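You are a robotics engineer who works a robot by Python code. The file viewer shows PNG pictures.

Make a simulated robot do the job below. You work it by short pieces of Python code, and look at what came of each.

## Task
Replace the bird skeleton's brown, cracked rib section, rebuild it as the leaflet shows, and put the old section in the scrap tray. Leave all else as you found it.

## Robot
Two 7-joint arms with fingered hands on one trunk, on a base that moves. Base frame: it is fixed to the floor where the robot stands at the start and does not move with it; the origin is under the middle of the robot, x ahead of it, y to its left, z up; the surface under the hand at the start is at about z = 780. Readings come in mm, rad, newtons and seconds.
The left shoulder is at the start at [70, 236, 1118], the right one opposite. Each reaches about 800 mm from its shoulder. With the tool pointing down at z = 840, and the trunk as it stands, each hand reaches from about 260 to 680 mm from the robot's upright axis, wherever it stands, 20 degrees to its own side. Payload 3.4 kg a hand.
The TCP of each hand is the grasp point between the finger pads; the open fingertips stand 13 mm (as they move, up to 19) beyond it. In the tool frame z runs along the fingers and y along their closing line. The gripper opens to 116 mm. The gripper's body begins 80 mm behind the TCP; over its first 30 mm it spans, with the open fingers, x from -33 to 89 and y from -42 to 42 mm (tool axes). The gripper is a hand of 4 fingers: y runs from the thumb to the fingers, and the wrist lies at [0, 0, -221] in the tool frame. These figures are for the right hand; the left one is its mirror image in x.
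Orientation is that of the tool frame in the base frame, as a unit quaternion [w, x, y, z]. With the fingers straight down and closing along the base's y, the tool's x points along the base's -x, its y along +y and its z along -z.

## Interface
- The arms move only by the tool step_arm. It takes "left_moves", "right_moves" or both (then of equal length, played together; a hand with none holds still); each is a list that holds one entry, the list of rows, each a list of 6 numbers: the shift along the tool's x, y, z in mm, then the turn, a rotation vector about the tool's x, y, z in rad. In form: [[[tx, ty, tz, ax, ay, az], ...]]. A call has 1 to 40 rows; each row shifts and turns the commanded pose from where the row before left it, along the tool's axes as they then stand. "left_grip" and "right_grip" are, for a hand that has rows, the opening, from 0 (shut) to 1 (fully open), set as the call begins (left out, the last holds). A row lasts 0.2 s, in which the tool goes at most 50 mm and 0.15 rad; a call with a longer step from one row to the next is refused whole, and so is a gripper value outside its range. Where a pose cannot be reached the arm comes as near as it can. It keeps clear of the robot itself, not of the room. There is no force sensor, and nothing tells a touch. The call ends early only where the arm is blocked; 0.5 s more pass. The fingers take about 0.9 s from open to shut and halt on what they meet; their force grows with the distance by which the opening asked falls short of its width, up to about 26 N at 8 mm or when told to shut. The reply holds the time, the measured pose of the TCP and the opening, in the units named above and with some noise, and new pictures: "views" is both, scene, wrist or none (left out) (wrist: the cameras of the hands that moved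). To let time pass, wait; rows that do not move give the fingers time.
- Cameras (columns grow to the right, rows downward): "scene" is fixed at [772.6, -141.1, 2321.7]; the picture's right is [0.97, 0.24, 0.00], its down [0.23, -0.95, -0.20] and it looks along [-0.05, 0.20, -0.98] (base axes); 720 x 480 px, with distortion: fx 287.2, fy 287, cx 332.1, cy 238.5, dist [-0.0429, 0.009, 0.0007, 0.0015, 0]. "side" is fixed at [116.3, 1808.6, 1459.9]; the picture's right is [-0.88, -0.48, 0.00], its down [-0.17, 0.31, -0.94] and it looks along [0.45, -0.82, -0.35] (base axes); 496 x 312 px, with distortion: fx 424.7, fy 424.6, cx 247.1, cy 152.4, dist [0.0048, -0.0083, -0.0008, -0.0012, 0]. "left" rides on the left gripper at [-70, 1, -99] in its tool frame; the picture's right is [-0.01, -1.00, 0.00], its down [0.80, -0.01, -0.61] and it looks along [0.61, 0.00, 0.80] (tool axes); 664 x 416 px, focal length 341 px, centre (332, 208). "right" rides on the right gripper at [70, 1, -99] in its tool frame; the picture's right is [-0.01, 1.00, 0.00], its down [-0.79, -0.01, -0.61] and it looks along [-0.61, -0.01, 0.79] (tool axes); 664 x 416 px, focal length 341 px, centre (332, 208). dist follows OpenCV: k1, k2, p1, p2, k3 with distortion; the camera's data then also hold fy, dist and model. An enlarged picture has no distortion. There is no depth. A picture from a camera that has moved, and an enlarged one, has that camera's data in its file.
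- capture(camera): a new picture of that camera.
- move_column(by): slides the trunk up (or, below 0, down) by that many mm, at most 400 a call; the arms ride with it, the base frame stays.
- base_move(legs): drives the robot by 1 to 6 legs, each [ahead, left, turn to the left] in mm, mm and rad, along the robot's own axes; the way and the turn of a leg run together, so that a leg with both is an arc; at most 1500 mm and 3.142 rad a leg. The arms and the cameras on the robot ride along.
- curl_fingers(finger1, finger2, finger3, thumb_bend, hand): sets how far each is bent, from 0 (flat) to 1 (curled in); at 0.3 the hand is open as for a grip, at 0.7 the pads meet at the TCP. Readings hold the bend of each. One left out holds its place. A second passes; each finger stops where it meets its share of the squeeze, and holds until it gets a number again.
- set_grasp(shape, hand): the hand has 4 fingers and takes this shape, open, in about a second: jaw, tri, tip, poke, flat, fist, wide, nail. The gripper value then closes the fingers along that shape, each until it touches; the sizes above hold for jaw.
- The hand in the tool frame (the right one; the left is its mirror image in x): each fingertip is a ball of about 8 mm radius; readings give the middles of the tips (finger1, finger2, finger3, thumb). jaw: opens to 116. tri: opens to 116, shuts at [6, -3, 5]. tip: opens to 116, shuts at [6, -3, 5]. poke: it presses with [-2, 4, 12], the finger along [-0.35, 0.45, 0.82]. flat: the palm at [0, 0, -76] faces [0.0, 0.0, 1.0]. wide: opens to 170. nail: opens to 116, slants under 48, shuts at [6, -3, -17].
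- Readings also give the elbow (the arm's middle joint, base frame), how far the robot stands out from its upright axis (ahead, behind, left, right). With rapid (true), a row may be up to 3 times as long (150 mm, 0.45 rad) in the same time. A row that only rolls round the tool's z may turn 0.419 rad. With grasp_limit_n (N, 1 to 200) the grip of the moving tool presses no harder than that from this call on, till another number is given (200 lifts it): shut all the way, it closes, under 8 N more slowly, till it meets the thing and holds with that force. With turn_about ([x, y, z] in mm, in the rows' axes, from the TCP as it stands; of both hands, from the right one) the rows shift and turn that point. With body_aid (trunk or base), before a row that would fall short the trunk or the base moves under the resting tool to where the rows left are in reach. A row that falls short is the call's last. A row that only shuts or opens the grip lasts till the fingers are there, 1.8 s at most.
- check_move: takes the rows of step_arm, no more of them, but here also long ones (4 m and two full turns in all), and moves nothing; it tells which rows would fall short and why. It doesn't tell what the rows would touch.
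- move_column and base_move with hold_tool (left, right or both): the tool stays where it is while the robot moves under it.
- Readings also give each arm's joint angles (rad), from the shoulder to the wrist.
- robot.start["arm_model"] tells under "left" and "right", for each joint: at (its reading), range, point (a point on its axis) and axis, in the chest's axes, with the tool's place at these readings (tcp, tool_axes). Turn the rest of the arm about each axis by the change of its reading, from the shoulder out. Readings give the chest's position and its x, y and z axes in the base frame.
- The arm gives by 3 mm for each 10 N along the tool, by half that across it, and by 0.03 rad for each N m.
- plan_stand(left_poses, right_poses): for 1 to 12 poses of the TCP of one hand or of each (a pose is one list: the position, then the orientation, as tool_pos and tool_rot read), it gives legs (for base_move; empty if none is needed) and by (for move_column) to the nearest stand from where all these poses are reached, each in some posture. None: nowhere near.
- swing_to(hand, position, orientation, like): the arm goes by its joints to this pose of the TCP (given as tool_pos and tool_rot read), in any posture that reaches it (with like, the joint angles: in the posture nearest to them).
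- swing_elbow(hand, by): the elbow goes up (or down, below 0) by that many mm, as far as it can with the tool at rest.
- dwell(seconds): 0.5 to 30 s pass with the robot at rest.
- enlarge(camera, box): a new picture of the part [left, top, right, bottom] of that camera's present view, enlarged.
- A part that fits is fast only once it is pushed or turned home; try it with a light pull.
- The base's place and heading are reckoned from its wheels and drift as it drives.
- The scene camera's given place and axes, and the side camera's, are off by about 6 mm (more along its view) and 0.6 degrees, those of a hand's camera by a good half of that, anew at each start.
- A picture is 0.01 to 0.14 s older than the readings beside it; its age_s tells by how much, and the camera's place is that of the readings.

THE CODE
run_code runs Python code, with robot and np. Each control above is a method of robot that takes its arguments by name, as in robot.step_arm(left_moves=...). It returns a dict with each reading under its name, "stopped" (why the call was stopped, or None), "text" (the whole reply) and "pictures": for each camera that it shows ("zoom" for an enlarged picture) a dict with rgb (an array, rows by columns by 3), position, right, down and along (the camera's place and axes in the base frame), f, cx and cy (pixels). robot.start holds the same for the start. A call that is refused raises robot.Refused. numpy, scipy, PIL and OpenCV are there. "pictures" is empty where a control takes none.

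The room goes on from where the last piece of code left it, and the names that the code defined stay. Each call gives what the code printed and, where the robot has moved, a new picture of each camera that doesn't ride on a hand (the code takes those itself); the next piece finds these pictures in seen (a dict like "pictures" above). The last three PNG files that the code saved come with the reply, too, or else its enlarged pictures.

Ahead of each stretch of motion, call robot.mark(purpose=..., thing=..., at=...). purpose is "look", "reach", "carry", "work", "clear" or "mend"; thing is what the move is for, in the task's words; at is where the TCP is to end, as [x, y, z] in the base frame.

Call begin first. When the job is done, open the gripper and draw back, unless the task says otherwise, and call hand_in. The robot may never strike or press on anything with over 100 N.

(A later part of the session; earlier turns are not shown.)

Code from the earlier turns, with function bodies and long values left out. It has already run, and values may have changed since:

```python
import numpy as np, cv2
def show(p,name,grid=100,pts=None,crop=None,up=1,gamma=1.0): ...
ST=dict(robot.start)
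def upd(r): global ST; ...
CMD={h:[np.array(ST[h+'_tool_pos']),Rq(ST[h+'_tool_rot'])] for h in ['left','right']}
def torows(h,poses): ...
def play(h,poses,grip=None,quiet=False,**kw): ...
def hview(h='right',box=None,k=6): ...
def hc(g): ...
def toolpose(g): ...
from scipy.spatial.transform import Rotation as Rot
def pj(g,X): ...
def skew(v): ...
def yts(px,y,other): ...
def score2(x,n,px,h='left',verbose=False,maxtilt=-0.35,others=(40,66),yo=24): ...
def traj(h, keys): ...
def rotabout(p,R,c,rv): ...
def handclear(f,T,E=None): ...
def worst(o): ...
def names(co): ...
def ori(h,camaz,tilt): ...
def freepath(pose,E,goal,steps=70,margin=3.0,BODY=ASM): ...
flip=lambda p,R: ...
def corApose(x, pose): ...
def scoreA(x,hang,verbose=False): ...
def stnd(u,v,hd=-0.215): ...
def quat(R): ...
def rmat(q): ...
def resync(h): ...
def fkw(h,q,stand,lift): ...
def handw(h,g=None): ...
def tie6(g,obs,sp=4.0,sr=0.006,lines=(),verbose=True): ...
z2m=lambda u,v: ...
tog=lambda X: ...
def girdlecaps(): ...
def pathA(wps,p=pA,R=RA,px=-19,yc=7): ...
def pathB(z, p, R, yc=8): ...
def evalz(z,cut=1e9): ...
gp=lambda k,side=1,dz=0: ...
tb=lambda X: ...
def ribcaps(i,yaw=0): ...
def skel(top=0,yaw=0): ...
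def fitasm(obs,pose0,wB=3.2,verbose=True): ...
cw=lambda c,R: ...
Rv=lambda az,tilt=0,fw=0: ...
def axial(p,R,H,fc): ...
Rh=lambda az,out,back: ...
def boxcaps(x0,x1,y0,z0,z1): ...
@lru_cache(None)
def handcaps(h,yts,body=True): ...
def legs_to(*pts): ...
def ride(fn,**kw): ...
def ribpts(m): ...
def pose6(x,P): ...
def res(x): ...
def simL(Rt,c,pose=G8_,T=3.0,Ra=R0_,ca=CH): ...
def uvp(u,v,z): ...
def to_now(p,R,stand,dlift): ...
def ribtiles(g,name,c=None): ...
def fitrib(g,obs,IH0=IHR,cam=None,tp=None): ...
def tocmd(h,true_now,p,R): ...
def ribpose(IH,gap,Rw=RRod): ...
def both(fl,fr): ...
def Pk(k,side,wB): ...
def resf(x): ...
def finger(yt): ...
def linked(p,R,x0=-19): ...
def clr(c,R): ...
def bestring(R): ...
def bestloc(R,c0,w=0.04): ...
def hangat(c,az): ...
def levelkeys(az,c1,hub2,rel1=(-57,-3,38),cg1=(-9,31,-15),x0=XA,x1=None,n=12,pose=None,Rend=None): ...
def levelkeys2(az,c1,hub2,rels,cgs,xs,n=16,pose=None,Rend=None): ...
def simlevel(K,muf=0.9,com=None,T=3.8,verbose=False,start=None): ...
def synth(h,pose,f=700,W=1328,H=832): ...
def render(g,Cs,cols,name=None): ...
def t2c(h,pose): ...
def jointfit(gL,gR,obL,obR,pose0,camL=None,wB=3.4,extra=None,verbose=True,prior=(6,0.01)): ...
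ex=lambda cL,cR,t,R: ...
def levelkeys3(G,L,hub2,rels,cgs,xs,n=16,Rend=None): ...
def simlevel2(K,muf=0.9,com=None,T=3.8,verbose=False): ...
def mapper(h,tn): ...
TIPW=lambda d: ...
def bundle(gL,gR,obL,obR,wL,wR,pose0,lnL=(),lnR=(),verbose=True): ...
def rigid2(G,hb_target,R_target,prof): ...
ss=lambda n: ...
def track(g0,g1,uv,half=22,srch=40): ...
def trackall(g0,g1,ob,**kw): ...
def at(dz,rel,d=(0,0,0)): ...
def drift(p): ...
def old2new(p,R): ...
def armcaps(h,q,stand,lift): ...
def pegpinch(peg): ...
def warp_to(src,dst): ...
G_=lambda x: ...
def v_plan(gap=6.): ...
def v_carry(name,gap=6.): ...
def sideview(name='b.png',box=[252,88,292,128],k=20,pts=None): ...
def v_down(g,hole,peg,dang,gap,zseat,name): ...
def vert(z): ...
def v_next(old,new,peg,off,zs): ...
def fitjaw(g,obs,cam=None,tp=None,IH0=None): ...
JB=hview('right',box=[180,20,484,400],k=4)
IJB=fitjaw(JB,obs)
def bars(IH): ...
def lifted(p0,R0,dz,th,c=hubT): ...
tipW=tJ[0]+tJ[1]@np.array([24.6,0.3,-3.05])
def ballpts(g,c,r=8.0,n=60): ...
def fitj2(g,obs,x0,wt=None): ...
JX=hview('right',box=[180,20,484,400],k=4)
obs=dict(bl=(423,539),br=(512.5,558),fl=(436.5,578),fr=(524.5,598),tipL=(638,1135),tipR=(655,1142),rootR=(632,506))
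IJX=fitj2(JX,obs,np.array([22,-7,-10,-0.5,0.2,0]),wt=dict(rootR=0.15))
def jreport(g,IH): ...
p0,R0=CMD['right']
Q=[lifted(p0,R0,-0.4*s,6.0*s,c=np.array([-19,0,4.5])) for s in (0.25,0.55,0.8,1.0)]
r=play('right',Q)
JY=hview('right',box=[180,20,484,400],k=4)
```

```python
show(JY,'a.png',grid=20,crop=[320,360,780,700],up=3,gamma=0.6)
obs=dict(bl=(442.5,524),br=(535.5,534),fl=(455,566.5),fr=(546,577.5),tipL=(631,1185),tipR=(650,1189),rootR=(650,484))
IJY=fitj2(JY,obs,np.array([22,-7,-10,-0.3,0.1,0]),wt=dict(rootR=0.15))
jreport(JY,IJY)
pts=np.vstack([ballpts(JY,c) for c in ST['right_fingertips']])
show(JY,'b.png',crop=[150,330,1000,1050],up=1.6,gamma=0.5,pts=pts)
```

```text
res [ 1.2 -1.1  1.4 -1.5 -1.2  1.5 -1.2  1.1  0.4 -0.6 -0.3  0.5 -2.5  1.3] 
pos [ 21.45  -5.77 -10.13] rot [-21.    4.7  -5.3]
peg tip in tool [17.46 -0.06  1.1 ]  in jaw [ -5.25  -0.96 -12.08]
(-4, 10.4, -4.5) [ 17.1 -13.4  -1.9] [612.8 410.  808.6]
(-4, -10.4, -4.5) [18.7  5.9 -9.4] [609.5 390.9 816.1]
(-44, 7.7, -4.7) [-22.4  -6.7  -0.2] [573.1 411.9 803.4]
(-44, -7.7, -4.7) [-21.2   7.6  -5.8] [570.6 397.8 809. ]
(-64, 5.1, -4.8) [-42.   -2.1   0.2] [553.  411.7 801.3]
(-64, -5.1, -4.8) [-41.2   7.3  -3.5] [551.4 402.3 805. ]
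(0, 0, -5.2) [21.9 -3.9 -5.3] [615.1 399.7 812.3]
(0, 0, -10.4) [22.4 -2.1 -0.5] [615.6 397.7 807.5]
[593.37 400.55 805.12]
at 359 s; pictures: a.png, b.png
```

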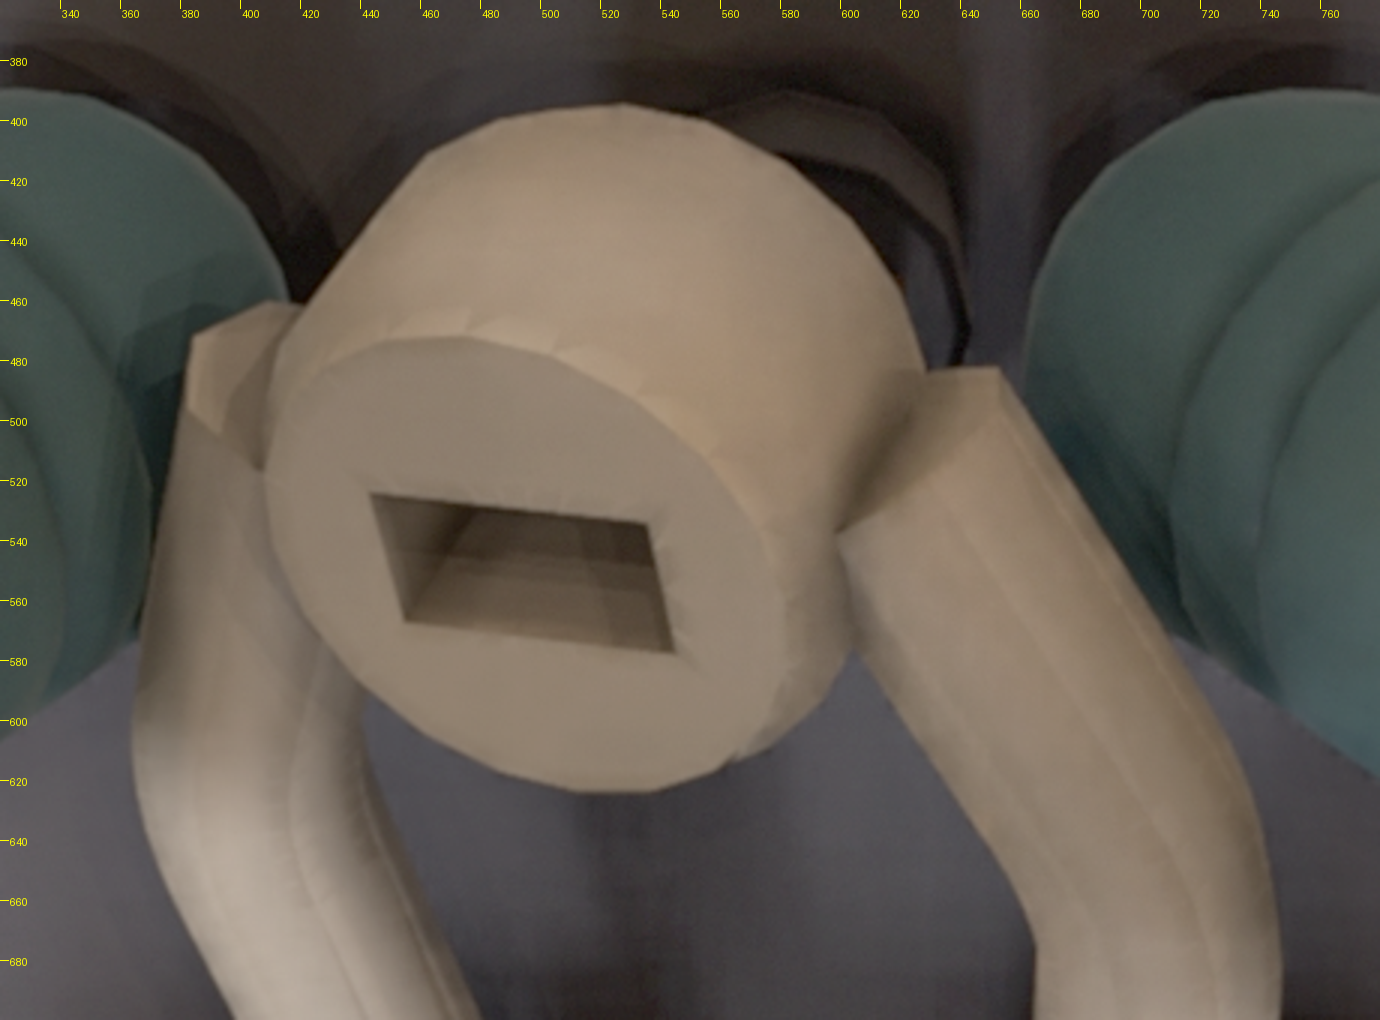

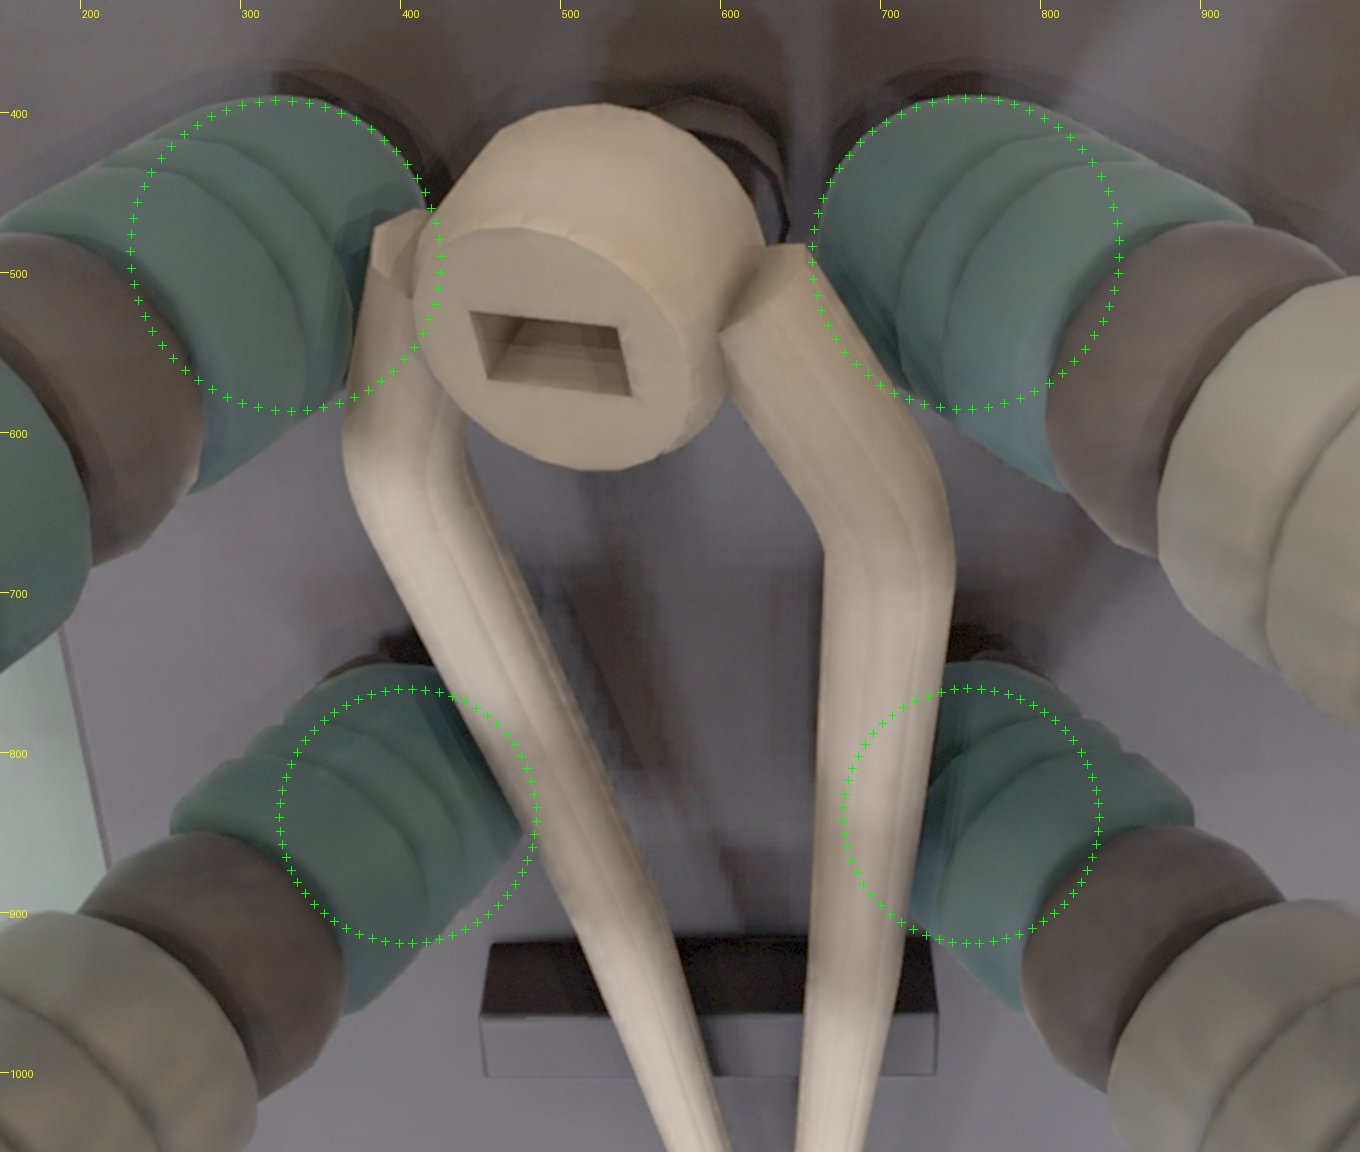

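```python
p0,R0=CMD['right']
robot.mark(purpose='mend',thing='jaw',at=[float(x) for x in p0+[0,0,5]])
r=robot.curl_fingers(finger1=.664,hand='right'); upd(r)
print(ST['t'],ST['right_fingertips'],ST['right_bend'])
r=play('right',[(p0+[0,0,d],R0) for d in (1.2,2.5,3.8,5)])
JZ=hview('right',box=[180,20,484,400],k=4)
print(ST['right_fingertips'],ST['right_bend'])
show(JZ,'a.png')
```

```text
359.9 [[18.8, 13.8, 2.5], [-19.5, 17.3, 4.1], [-19.3, -18.1, 4.4], [19.1, -20.7, 4.8]] [0.66, 0.64, 0.63, 0.62]
right t 361.0 pos [595.1 400.1 809.5] off [ 5.01 -0.66 -1.91] rot(mrad) [ 7.44 -0.07 -4.35] gap 19.7 q [1.075, 0.668, -1.92, 1.655, 0.948, -0.958, 2.831]
[[18.8, 13.8, 2.5], [-19.5, 17.3, 4.1], [-19.3, -18.1, 4.4], [19.1, -20.7, 4.8]] [0.66, 0.64, 0.63, 0.62]
at 361 s; pictures: scene, side, a.png
```

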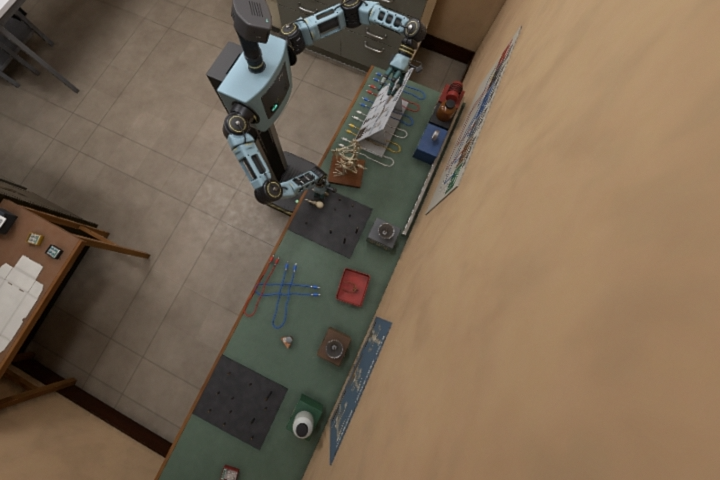

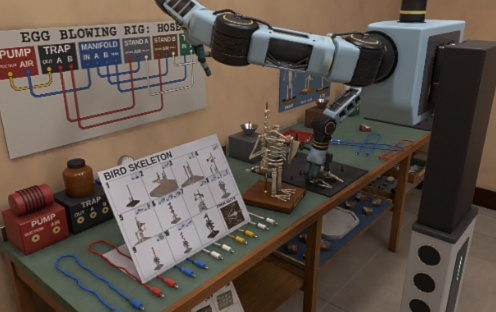

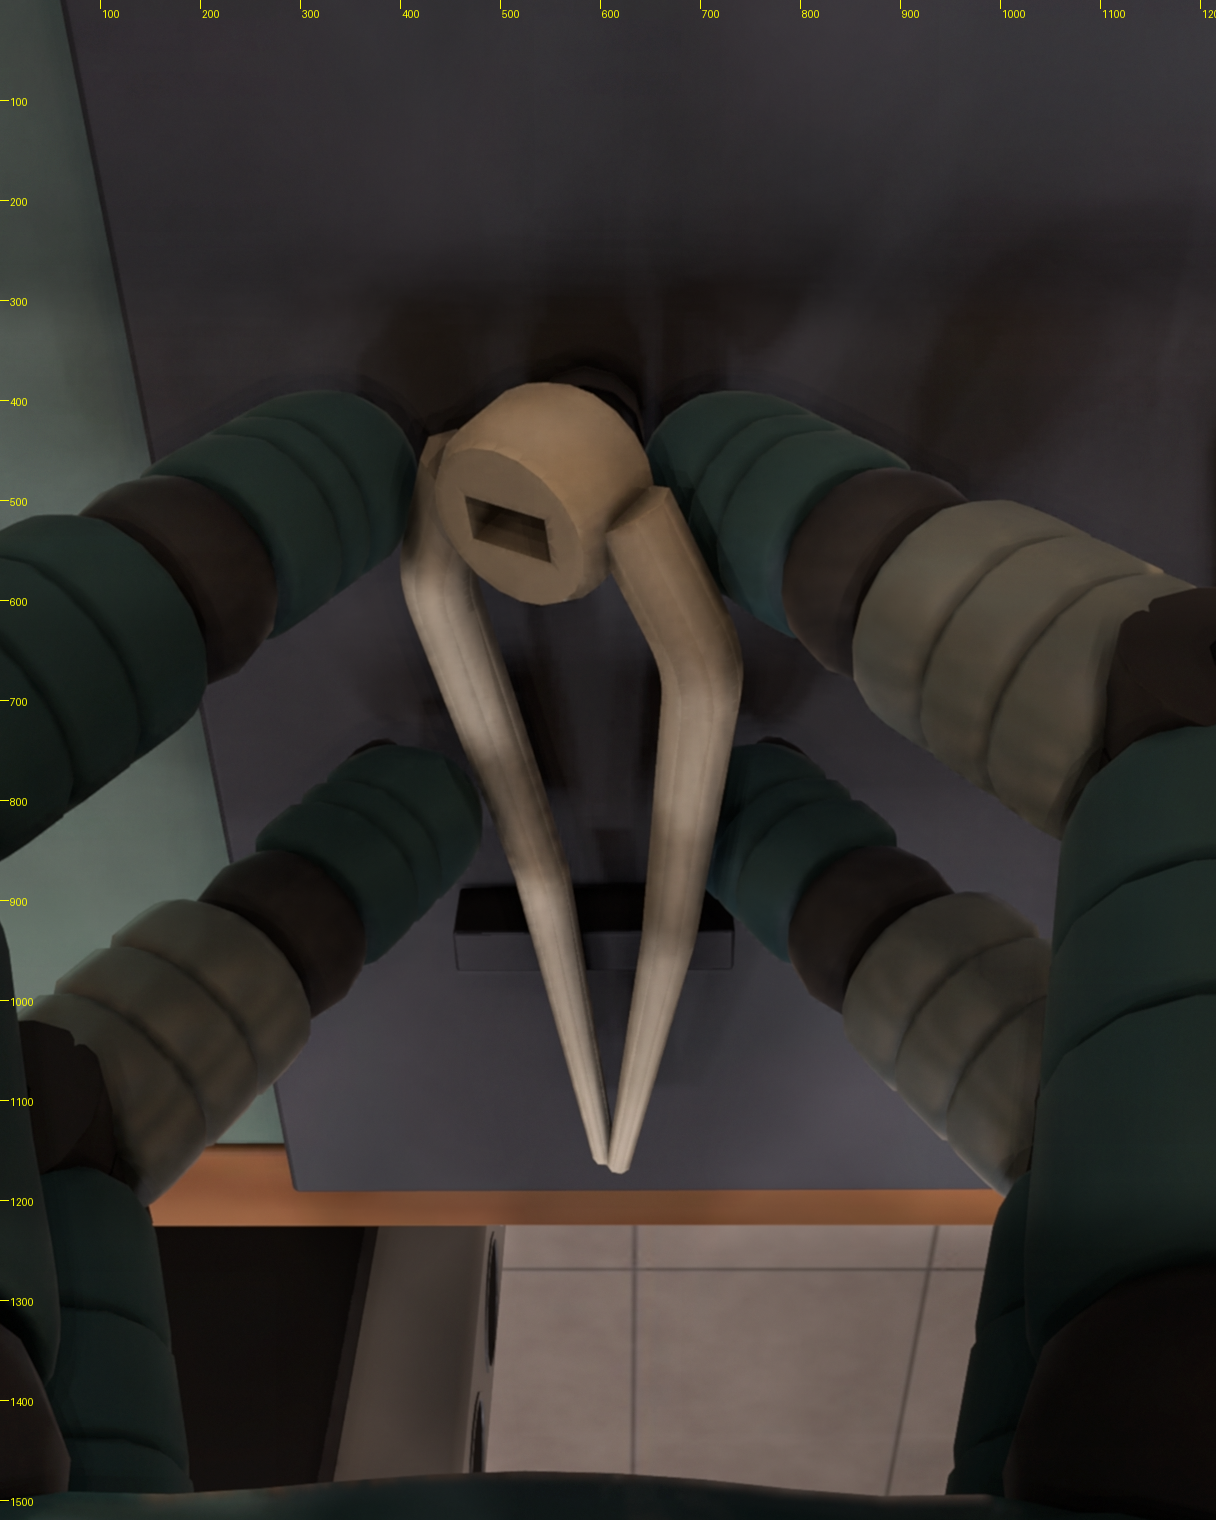

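```python
show(JZ,'a.png',grid=20,crop=[340,340,800,680],up=3,gamma=0.6)
obs=dict(bl=(464.5,496),br=(545,520),fl=(472,539),fr=(552,563),tipL=(602,1160),tipR=(619,1169),rootR=(665,489))
IJZ=fitj2(JZ,obs,np.array([22,-7,-10,-0.5,0.1,0]),wt=dict(rootR=0.15))
jreport(JZ,IJZ)
pts=np.vstack([ballpts(JZ,c) for c in ST['right_fingertips']])
show(JZ,'b.png',crop=[150,330,1000,1050],up=1.6,gamma=0.5,pts=pts)
sideview('c.png',box=[302,166,342,200],k=20)
```

```text
res [ 0.5 -0.7  1.5 -1.2 -0.6  0.8 -1.   1.1  0.5  0.2 -0.4 -0.2 -3.1  0.8] 
pos [21.2  -4.98 -6.35] rot [-32.5   4.5  -1.6]
peg tip in tool [17.83 -0.26  5.86]  in jaw [ -4.4    2.6  -12.52]
(-4, 10.4, -4.5) [ 17.5 -11.2   3.3] [612.3 407.5 808.1]
(-4, -10.4, -4.5) [17.6  6.4 -7.9] [607.7 390.6 819.2]
(-44, 7.7, -4.7) [-22.3  -6.9   4.7] [572.7 411.9 803.3]
(-44, -7.7, -4.7) [-22.2   6.1  -3.6] [569.3 399.3 811.5]
(-64, 5.1, -4.8) [-42.2  -3.7   4.7] [552.7 413.1 801.5]
(-64, -5.1, -4.8) [-42.2   4.9  -0.8] [550.4 404.7 807. ]
(0, 0, -5.2) [21.6 -2.2 -2. ] [613.9 398.  813.7]
(0, 0, -10.4) [22.1  0.6  2.4] [614.1 395.1 809.3]
[592.56 400.48 809.85]
at 361 s; pictures: a.png, b.png, c.png
```

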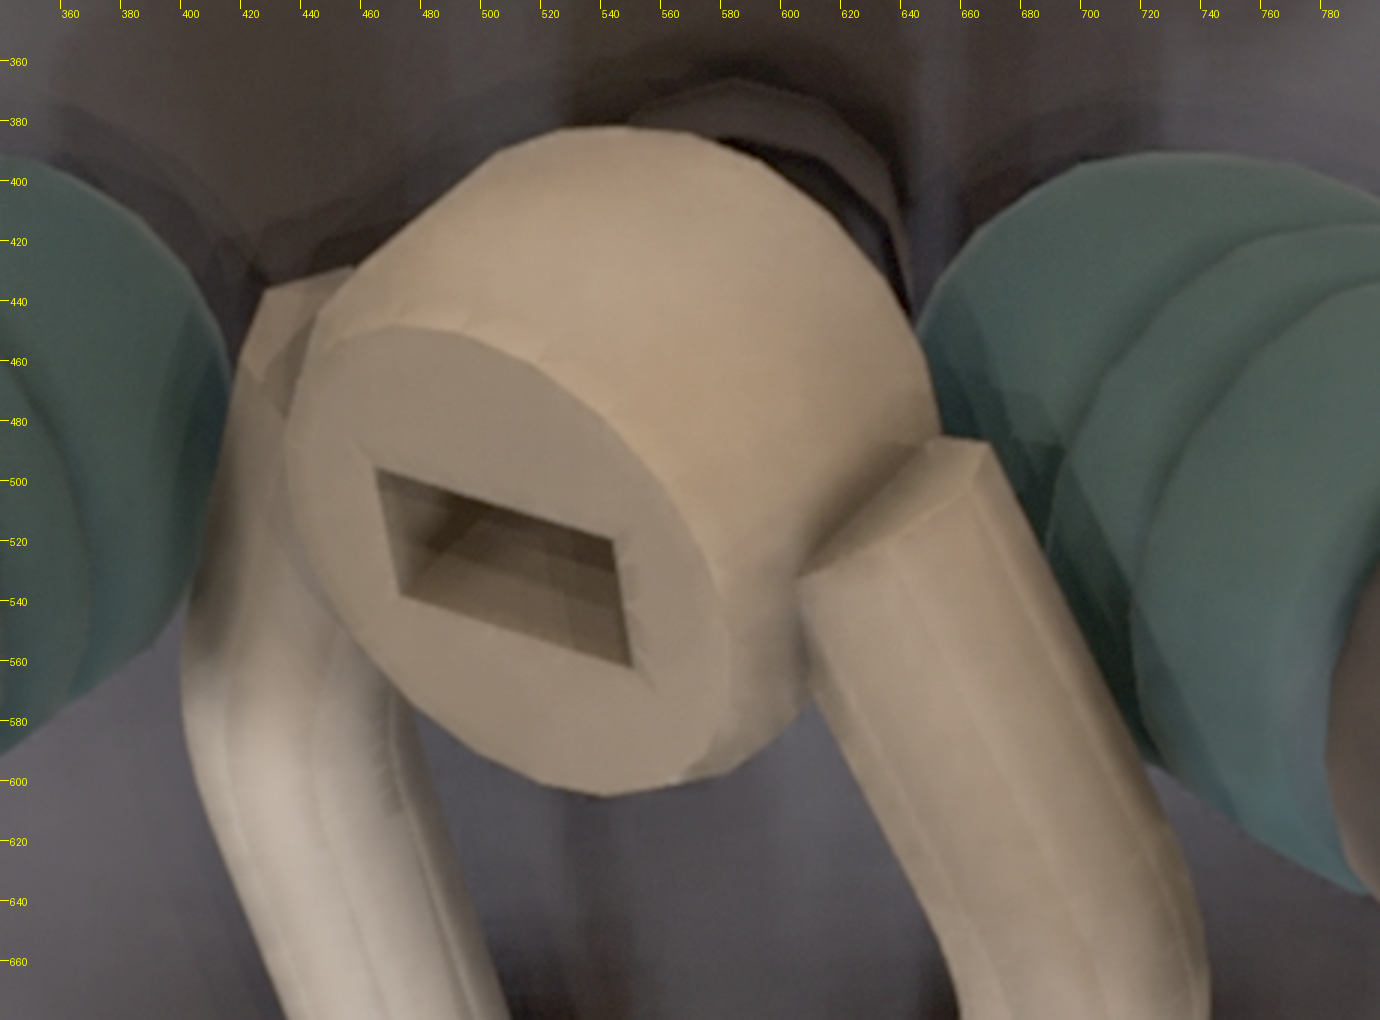

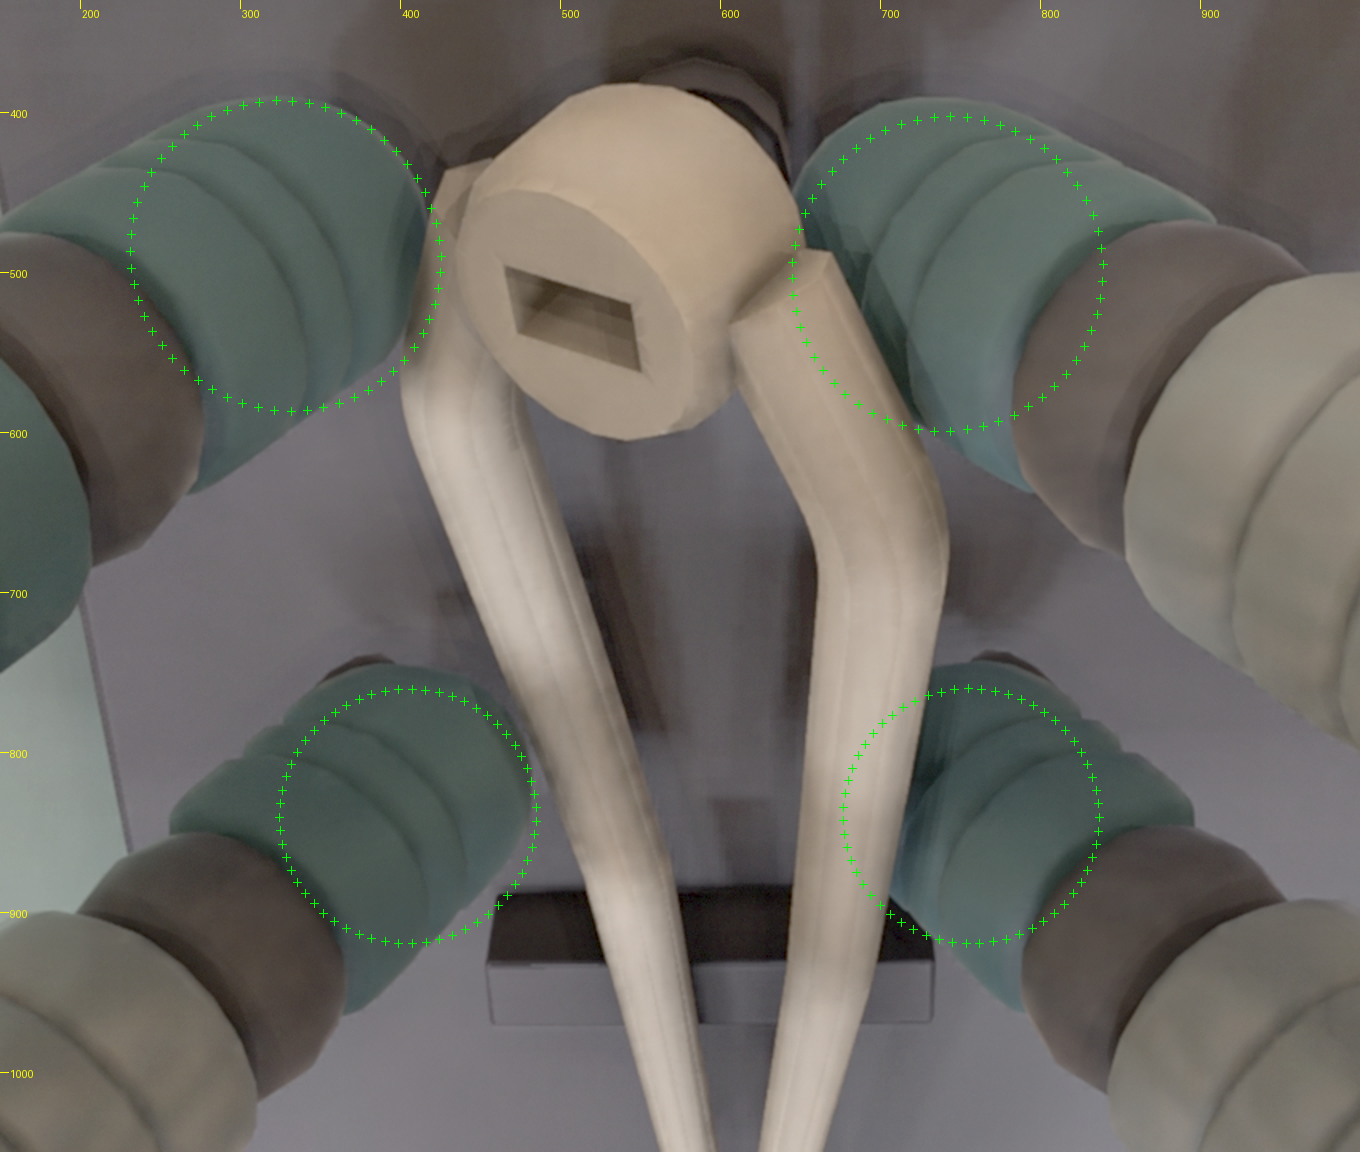

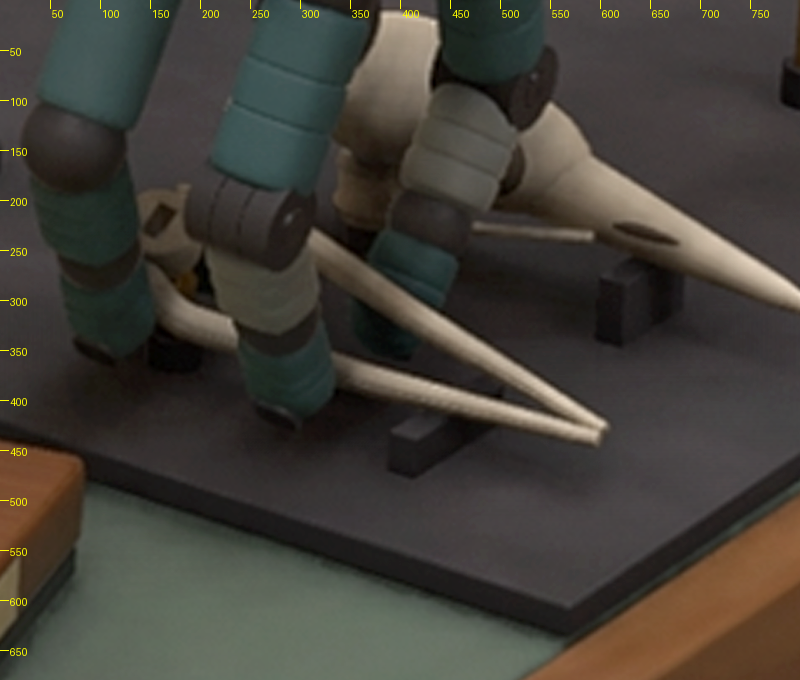

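```python
robot.mark(purpose='mend',thing='jaw',at=[float(x) for x in CMD['right'][0]])
r=robot.curl_fingers(finger1=.597,finger2=.600,hand='right'); upd(r)
print(ST['t'],ST['right_fingertips'],ST['right_bend'])
KA=hview('right',box=[180,20,484,400],k=4)
show(KA,'a.png')
sideview('c.png',box=[302,166,342,200],k=20)
```

```text
361.9 [[19.0, 24.2, 5.3], [-18.8, 22.7, 4.5], [-19.3, -18.1, 4.4], [19.1, -20.7, 4.8]] [0.59, 0.6, 0.63, 0.62]
at 362 s; pictures: scene, side, a.png, c.png
```

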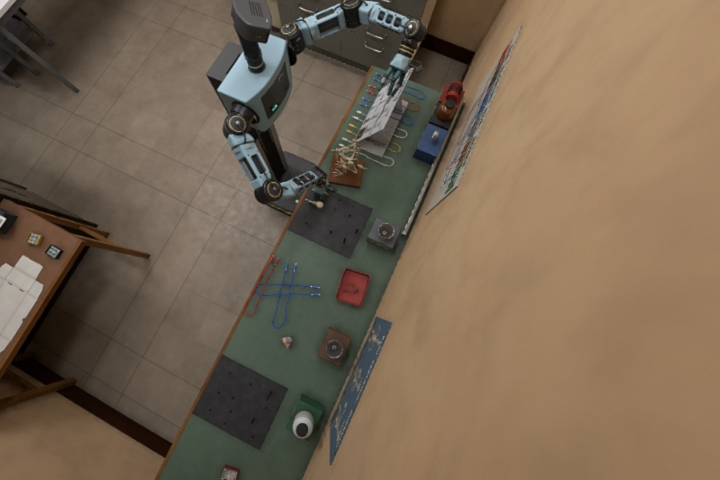

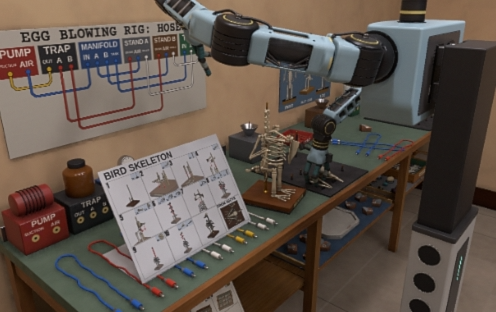

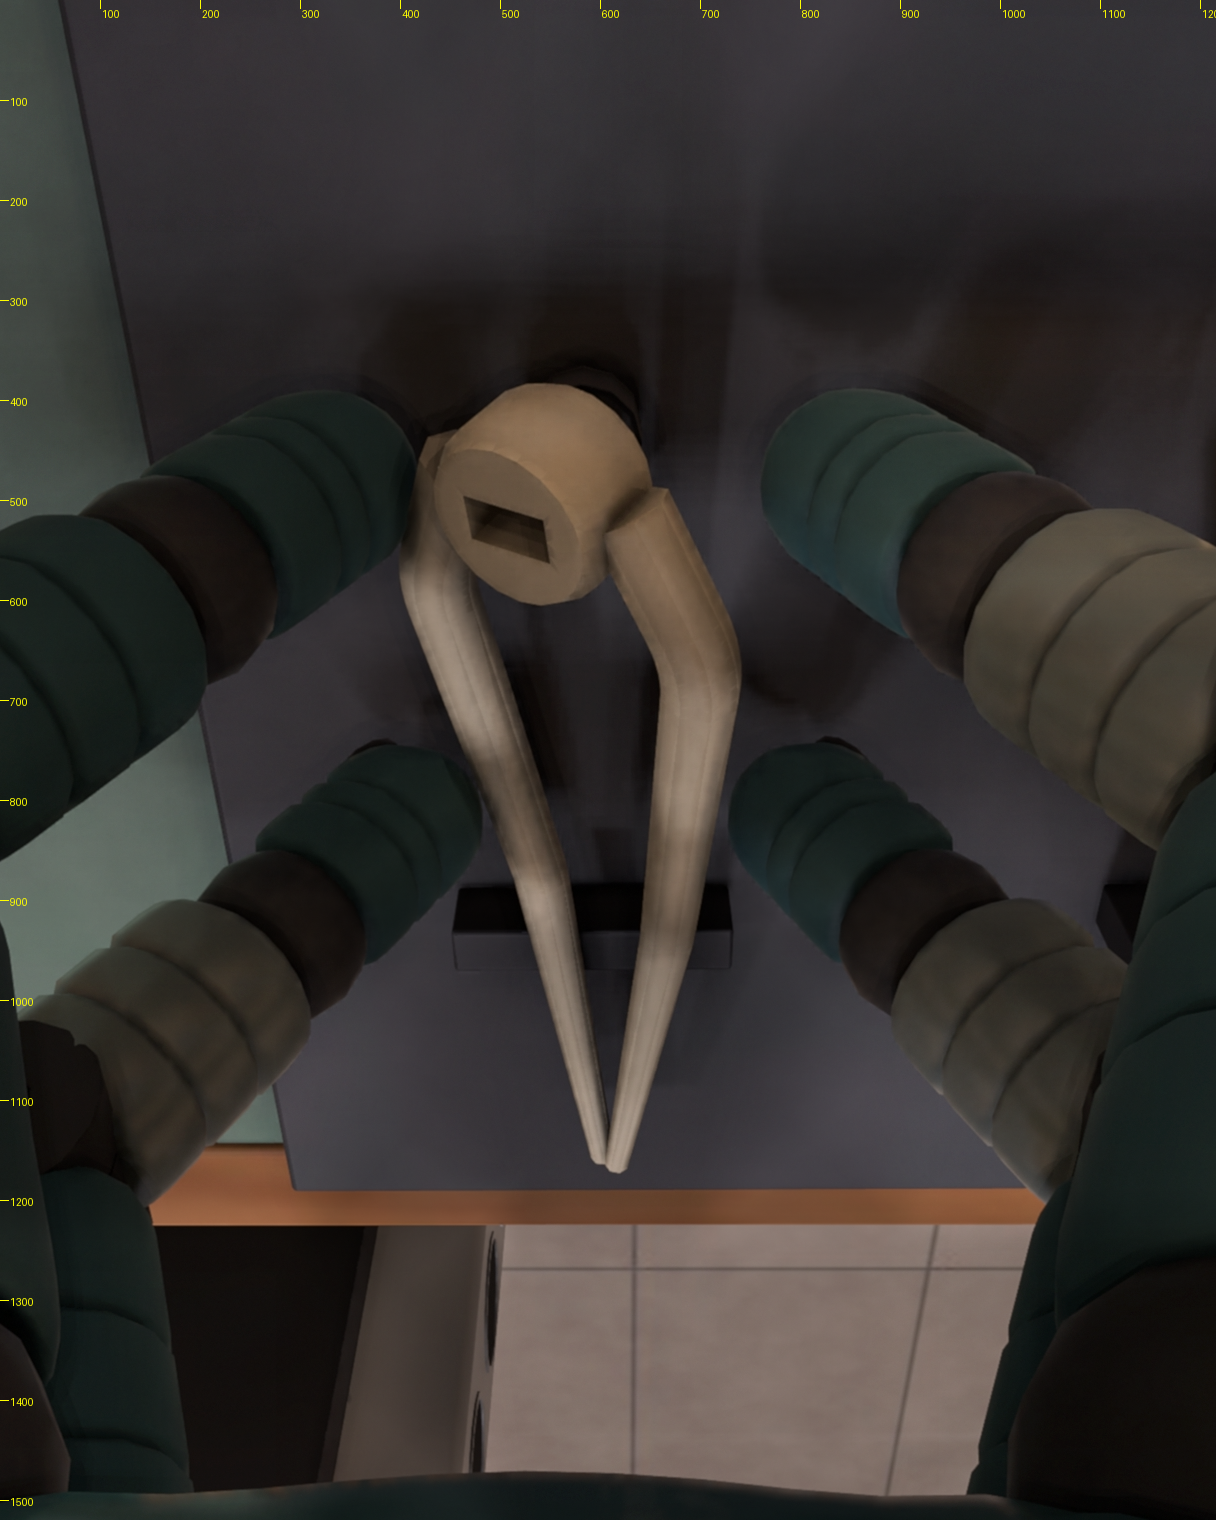

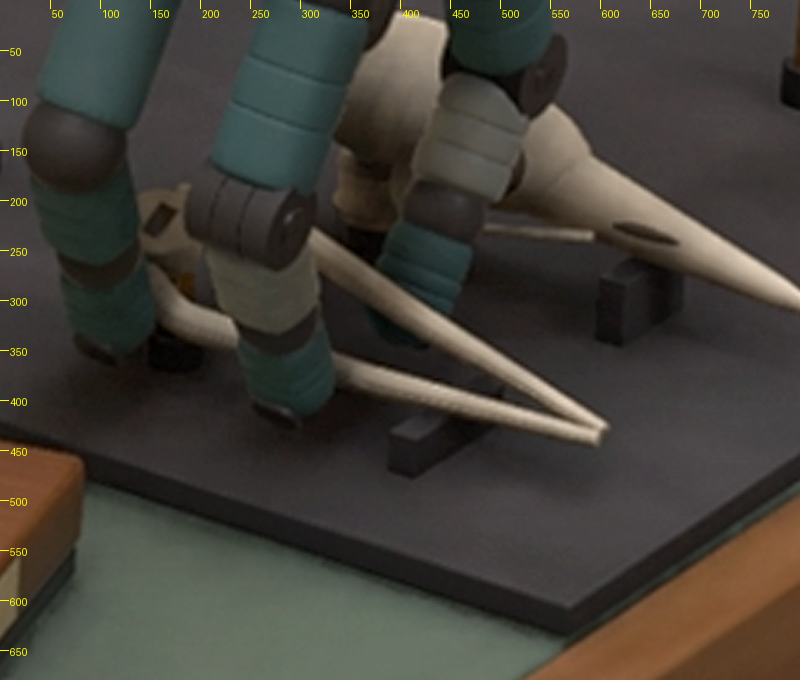

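```python
tZ=toolpose(JZ)
JWp=tZ[0]+tZ[1]@IJZ[0]; JWR=tZ[1]@IJZ[1]
def barline(side,JWp,JWR):
    pts=np.array([(-10,12*side,-4.5),(-44,7.7*side,-4.7),(-94,1.2*side,-5)])
    s=np.linspace(0,1,60)[:,None]
    return np.vstack([JWp+(pts[i]*(1-s)+pts[i+1]*s)@JWR.T for i in (0,1)])
BR=barline(-1,JWp,JWR); BL=barline(1,JWp,JWR)
off=tZ[0]-CMD['right'][0]; print('true-cmd',off)
p0,R0=CMD['right']
for th in (0,-10,-20,-26,-30,-33):
    p,R=lifted(p0,R0,-2.5*min(1,-th/20),th,c=np.array([19,0,4.8]))
    o=[]
    for b in [(-19,22.7,4.8),(-19,9,4.8),(-19,-18.1,4.6)]:
        c=p+off+R@np.array(b); B=BR if b[1]>0 else BL
        i=np.argmin(np.linalg.norm(B-c,axis=1)); o.append((np.round(np.linalg.norm(B[i]-c),1),np.round(R0.T@(c-B[i]),1)))
    print(th,o)
Q=[lifted(p0,R0,-2.5*min(1,-th/14),th,c=np.array([19,0,4.8])) for th in (-2.5,-7,-12.5,-18,-23.5,-28.5,-32,-33.5)]
print(robot.check_move(right_moves=[torows('right',Q)])['text'][:400])
```

```text
true-cmd [ 2.47 -0.28 -1.56]
0 [(np.float64(18.7), array([ 0.4, 16.5,  8.8])), (np.float64(9.2), array([1. , 2.8, 8.7])), (np.float64(10.5), array([ -1.9, -10.3,  -0. ]))]
-10 [(np.float64(16.8), array([-0.3, 16.4,  3.6])), (np.float64(4.5), array([0.3, 2.7, 3.5])), (np.float64(11.7), array([ -1.4, -10.3,  -5.4]))]
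-20 [(np.float64(16.3), array([-1. , 16.3, -1.2])), (np.float64(2.9), array([-0.4,  2.6, -1.3])), (np.float64(14.6), array([ -1.5, -10.1, -10.5]))]
-26 [(np.float64(16.8), array([-1.7, 16.1, -4.6])), (np.float64(5.4), array([-0.6,  2.5, -4.7])), (np.float64(17.3), array([ -1.6,  -9.8, -14.1]))]
-30 [(np.float64(17.5), array([-1.6, 16.1, -6.8])), (np.float64(7.3), array([-1.1,  2.4, -6.8])), (np.float64(19.2), array([ -1.5,  -9.6, -16.5]))]
-33 [(np.float64(18.1), array([-2.3, 15.9, -8.2])), (np.float64(8.8), array([-1.2,  2.3, -8.4])), (np.float64(20.5), array([ -1.6,  -9.5, -18.2]))]
every row is in reach
right fingertips at the last pose, as now bent (base frame): [[607.0, 372.0, 804.0], [575.0, 380.0, 822.0], [584.0, 420.0, 822.0], [617.0, 416.0, 804.0]]
at 362 s; pictures: scene, side
```

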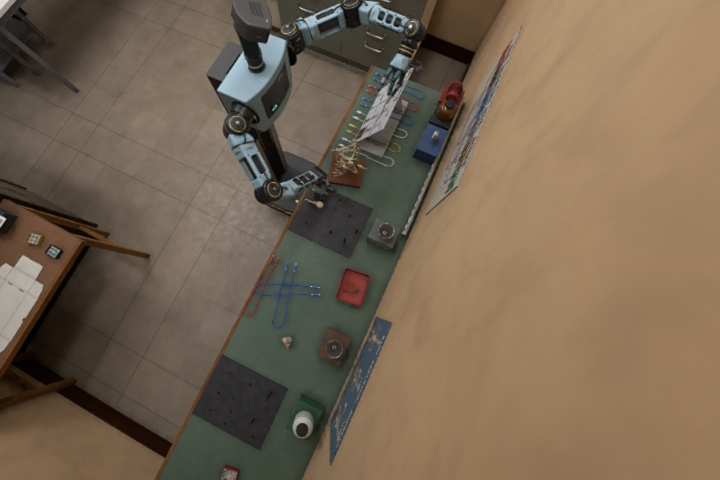

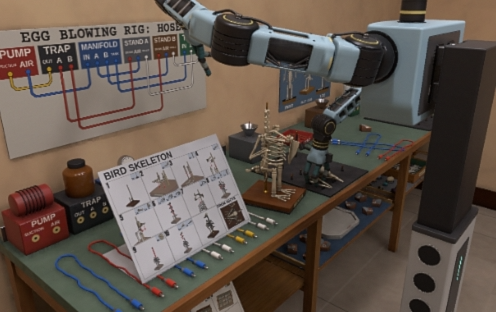

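```python
p0,R0=CMD['right']
PE0=(p0.copy(),R0.copy()); cth=np.array([19.1,-21.0,4.8])
def tilt2(pitch,roll,d,base=None,c=cth):
    p0,R0=base or PE0
    R=Rot.from_rotvec(R0@np.radians([roll,pitch,0])).as_matrix()@R0
    return (p0+R0@c-R@c+np.array(d,float),R)
for rl in (5,-5):
    p,R=tilt2(-34,rl,[0,0,-3]); print(rl,p+off+R@np.array([-19,9,4.8]),p+R@np.array([0,0,-221]))
Q=[tilt2(-34*s,-5*s,[0,0,-3*min(1,s*2.5)]) for s in (0.06,0.18,0.34,0.5,0.66,0.82,0.94,1.0)]
print(robot.check_move(right_moves=[torows('right',Q)])['text'][:400])
```

```text
5 [576.38 393.92 819.65] [ 695.25  358.5  1009.44]
-5 [577.84 395.56 824.69] [ 704.06  395.52 1012.97]
every row is in reach
right fingertips at the last pose, as now bent (base frame): [[608.0, 372.0, 807.0], [576.0, 381.0, 826.0], [584.0, 421.0, 822.0], [617.0, 416.0, 804.0]]
at 362 s; pictures: scene, side
```

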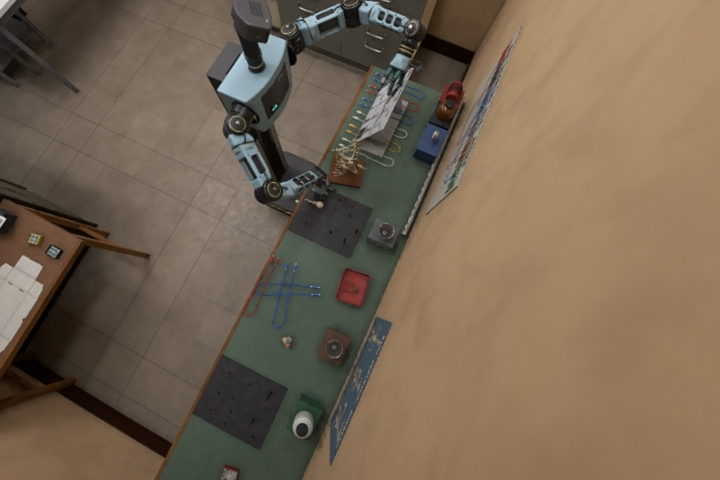

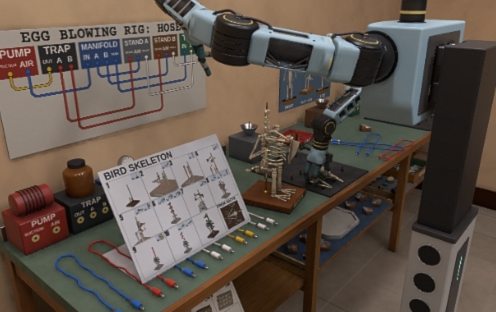

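```python
ss=[0.5-0.5*np.cos(np.pi*i/13) for i in range(1,14)]
Q=[tilt2(-34*s,-5*s,[0,0,-3*min(1,(i+1)/4)]) for i,s in enumerate(ss)]
robot.mark(purpose='mend',thing='jaw',at=[float(x) for x in Q[-1][0]])
r=play('right',Q)
KB=hview('right',box=[180,20,484,400],k=4)
print(ST['right_fingertips'],ST['right_bend'])
show(KB,'a.png')
sideview('c.png',box=[302,166,342,200],k=20)
```

```text
right t 365.0 pos [599.9 400.8 817.8] off [ 4.3   0.26 -2.68] rot(mrad) [ 8.3  -8.01 -3.93] gap 29.9 q [1.052, 0.283, -1.792, 0.888, 1.634, -1.429, 2.187]
[[19.0, 24.2, 5.3], [-18.8, 22.7, 4.5], [-19.3, -18.1, 4.4], [19.1, -20.7, 4.8]] [0.59, 0.6, 0.63, 0.62]
at 365 s; pictures: scene, side, a.png, c.png
```

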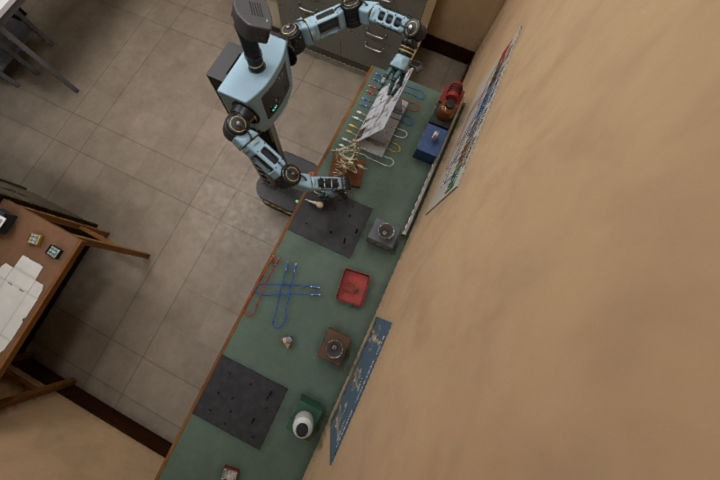

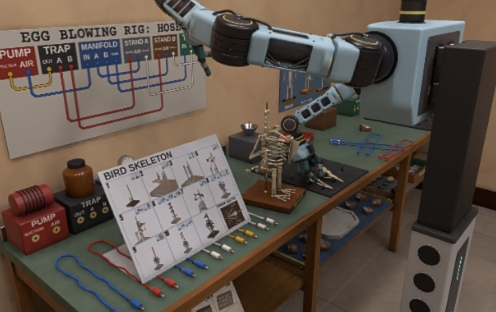

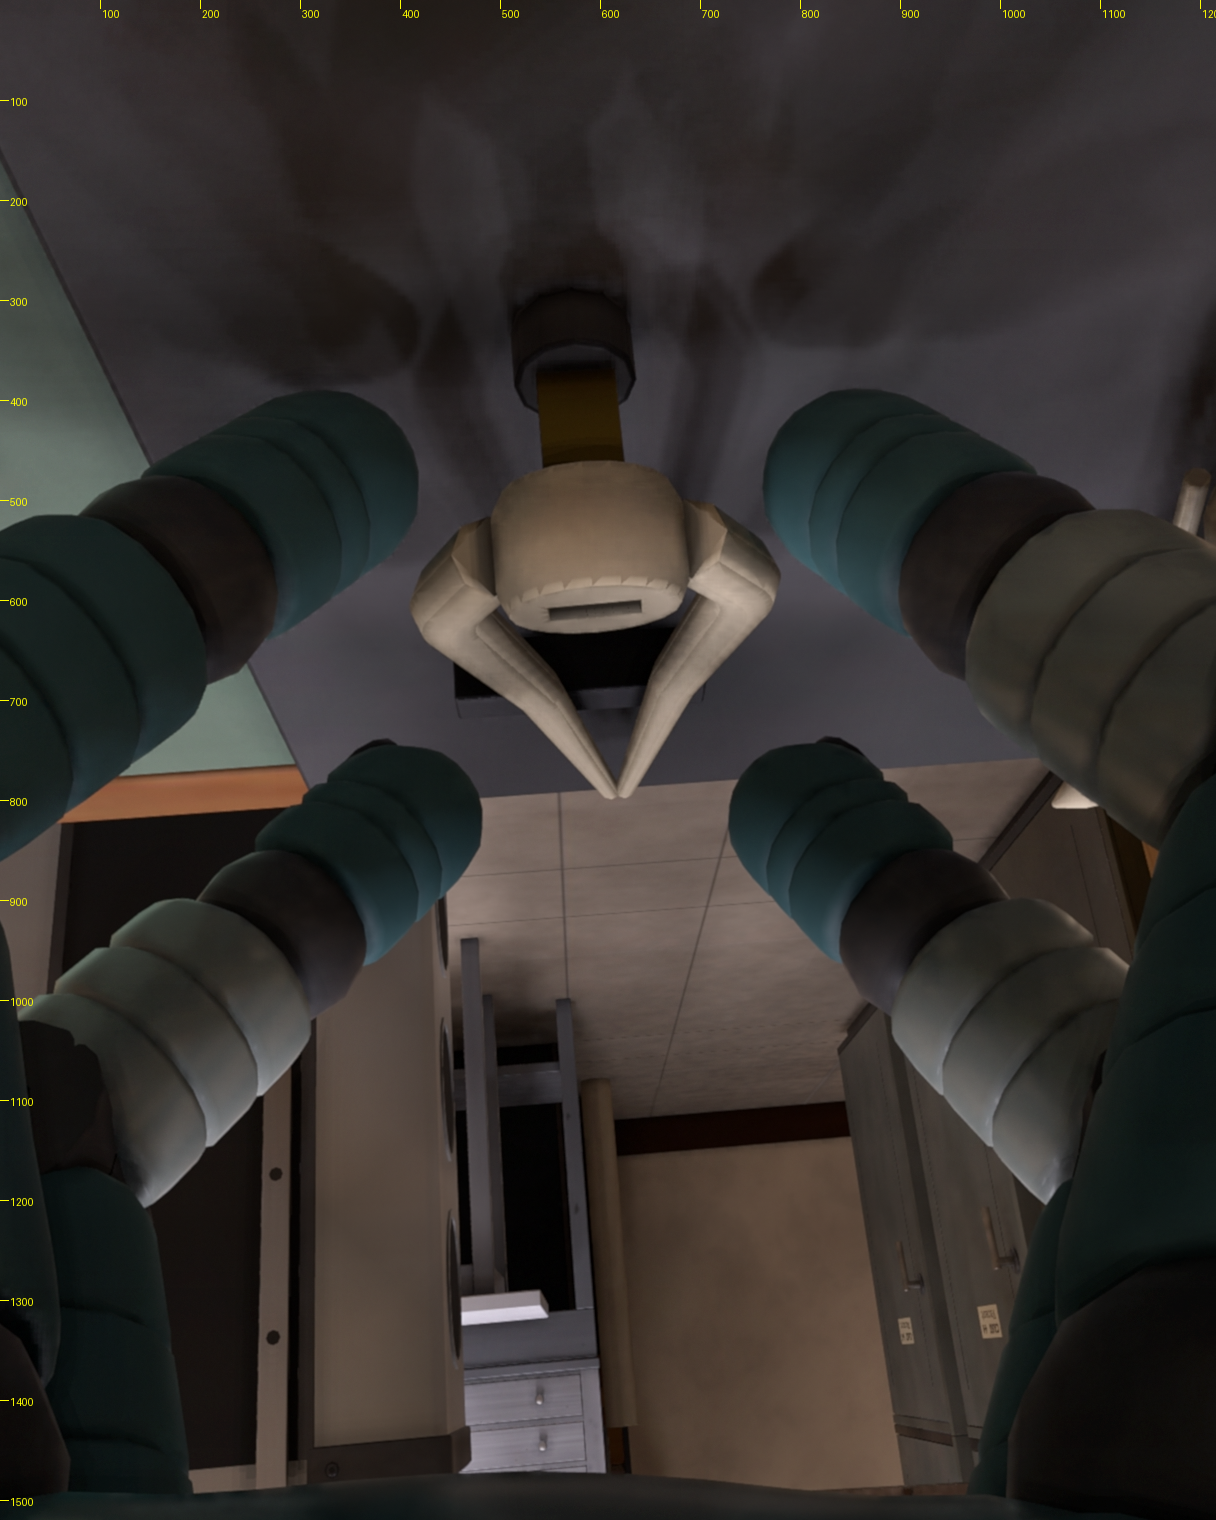

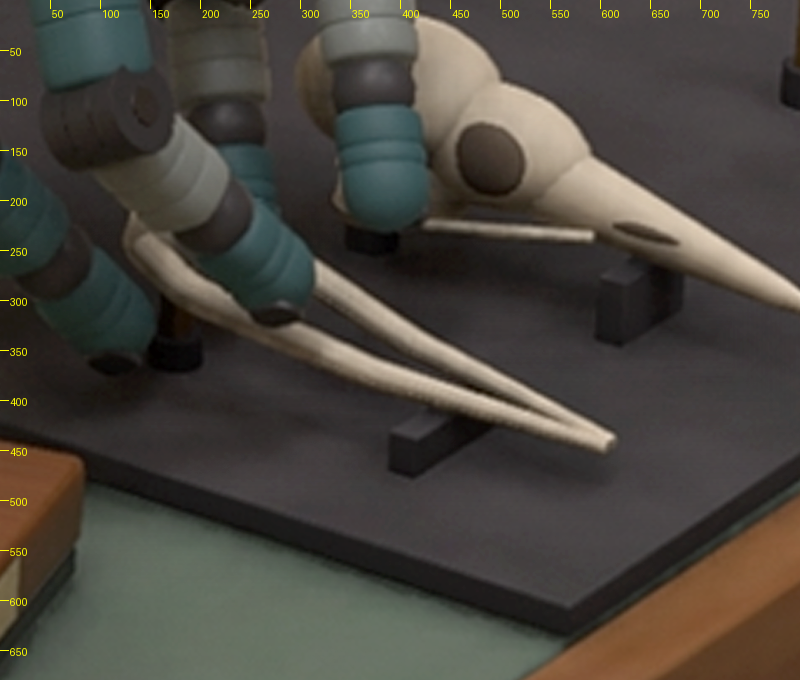

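```python
show(KB,'a.png',grid=20,crop=[390,420,810,820],up=3.2,gamma=0.6)
def jpts(g,IH,dz44=0,dz10=0):
    t=toolpose(g); cam=hc(g); out=[]
    for sd in (1,-1):
        P_=np.array([(1.5,9*sd,-4.5),(-10,12*sd,-4.5+dz10),(-44,7.7*sd,-4.7+dz44),(-94,1.2*sd,-5)])
        for i in range(3):
            for s in np.linspace(0,1,7)[:-1]:
                out.append(pj(cam,t[0]+t[1]@(IH[0]+IH[1]@(P_[i]*(1-s)+P_[i+1]*s))))
    return np.array(out)
show(JZ,'b.png',crop=[340,380,800,1200],up=1.6,gamma=0.6,pts=jpts(JZ,IJZ))
show(JB,'c.png',crop=[340,380,800,1200],up=1.6,gamma=0.6,pts=jpts(JB,IJB))
```

```text
at 365 s; pictures: a.png, b.png, c.png
```

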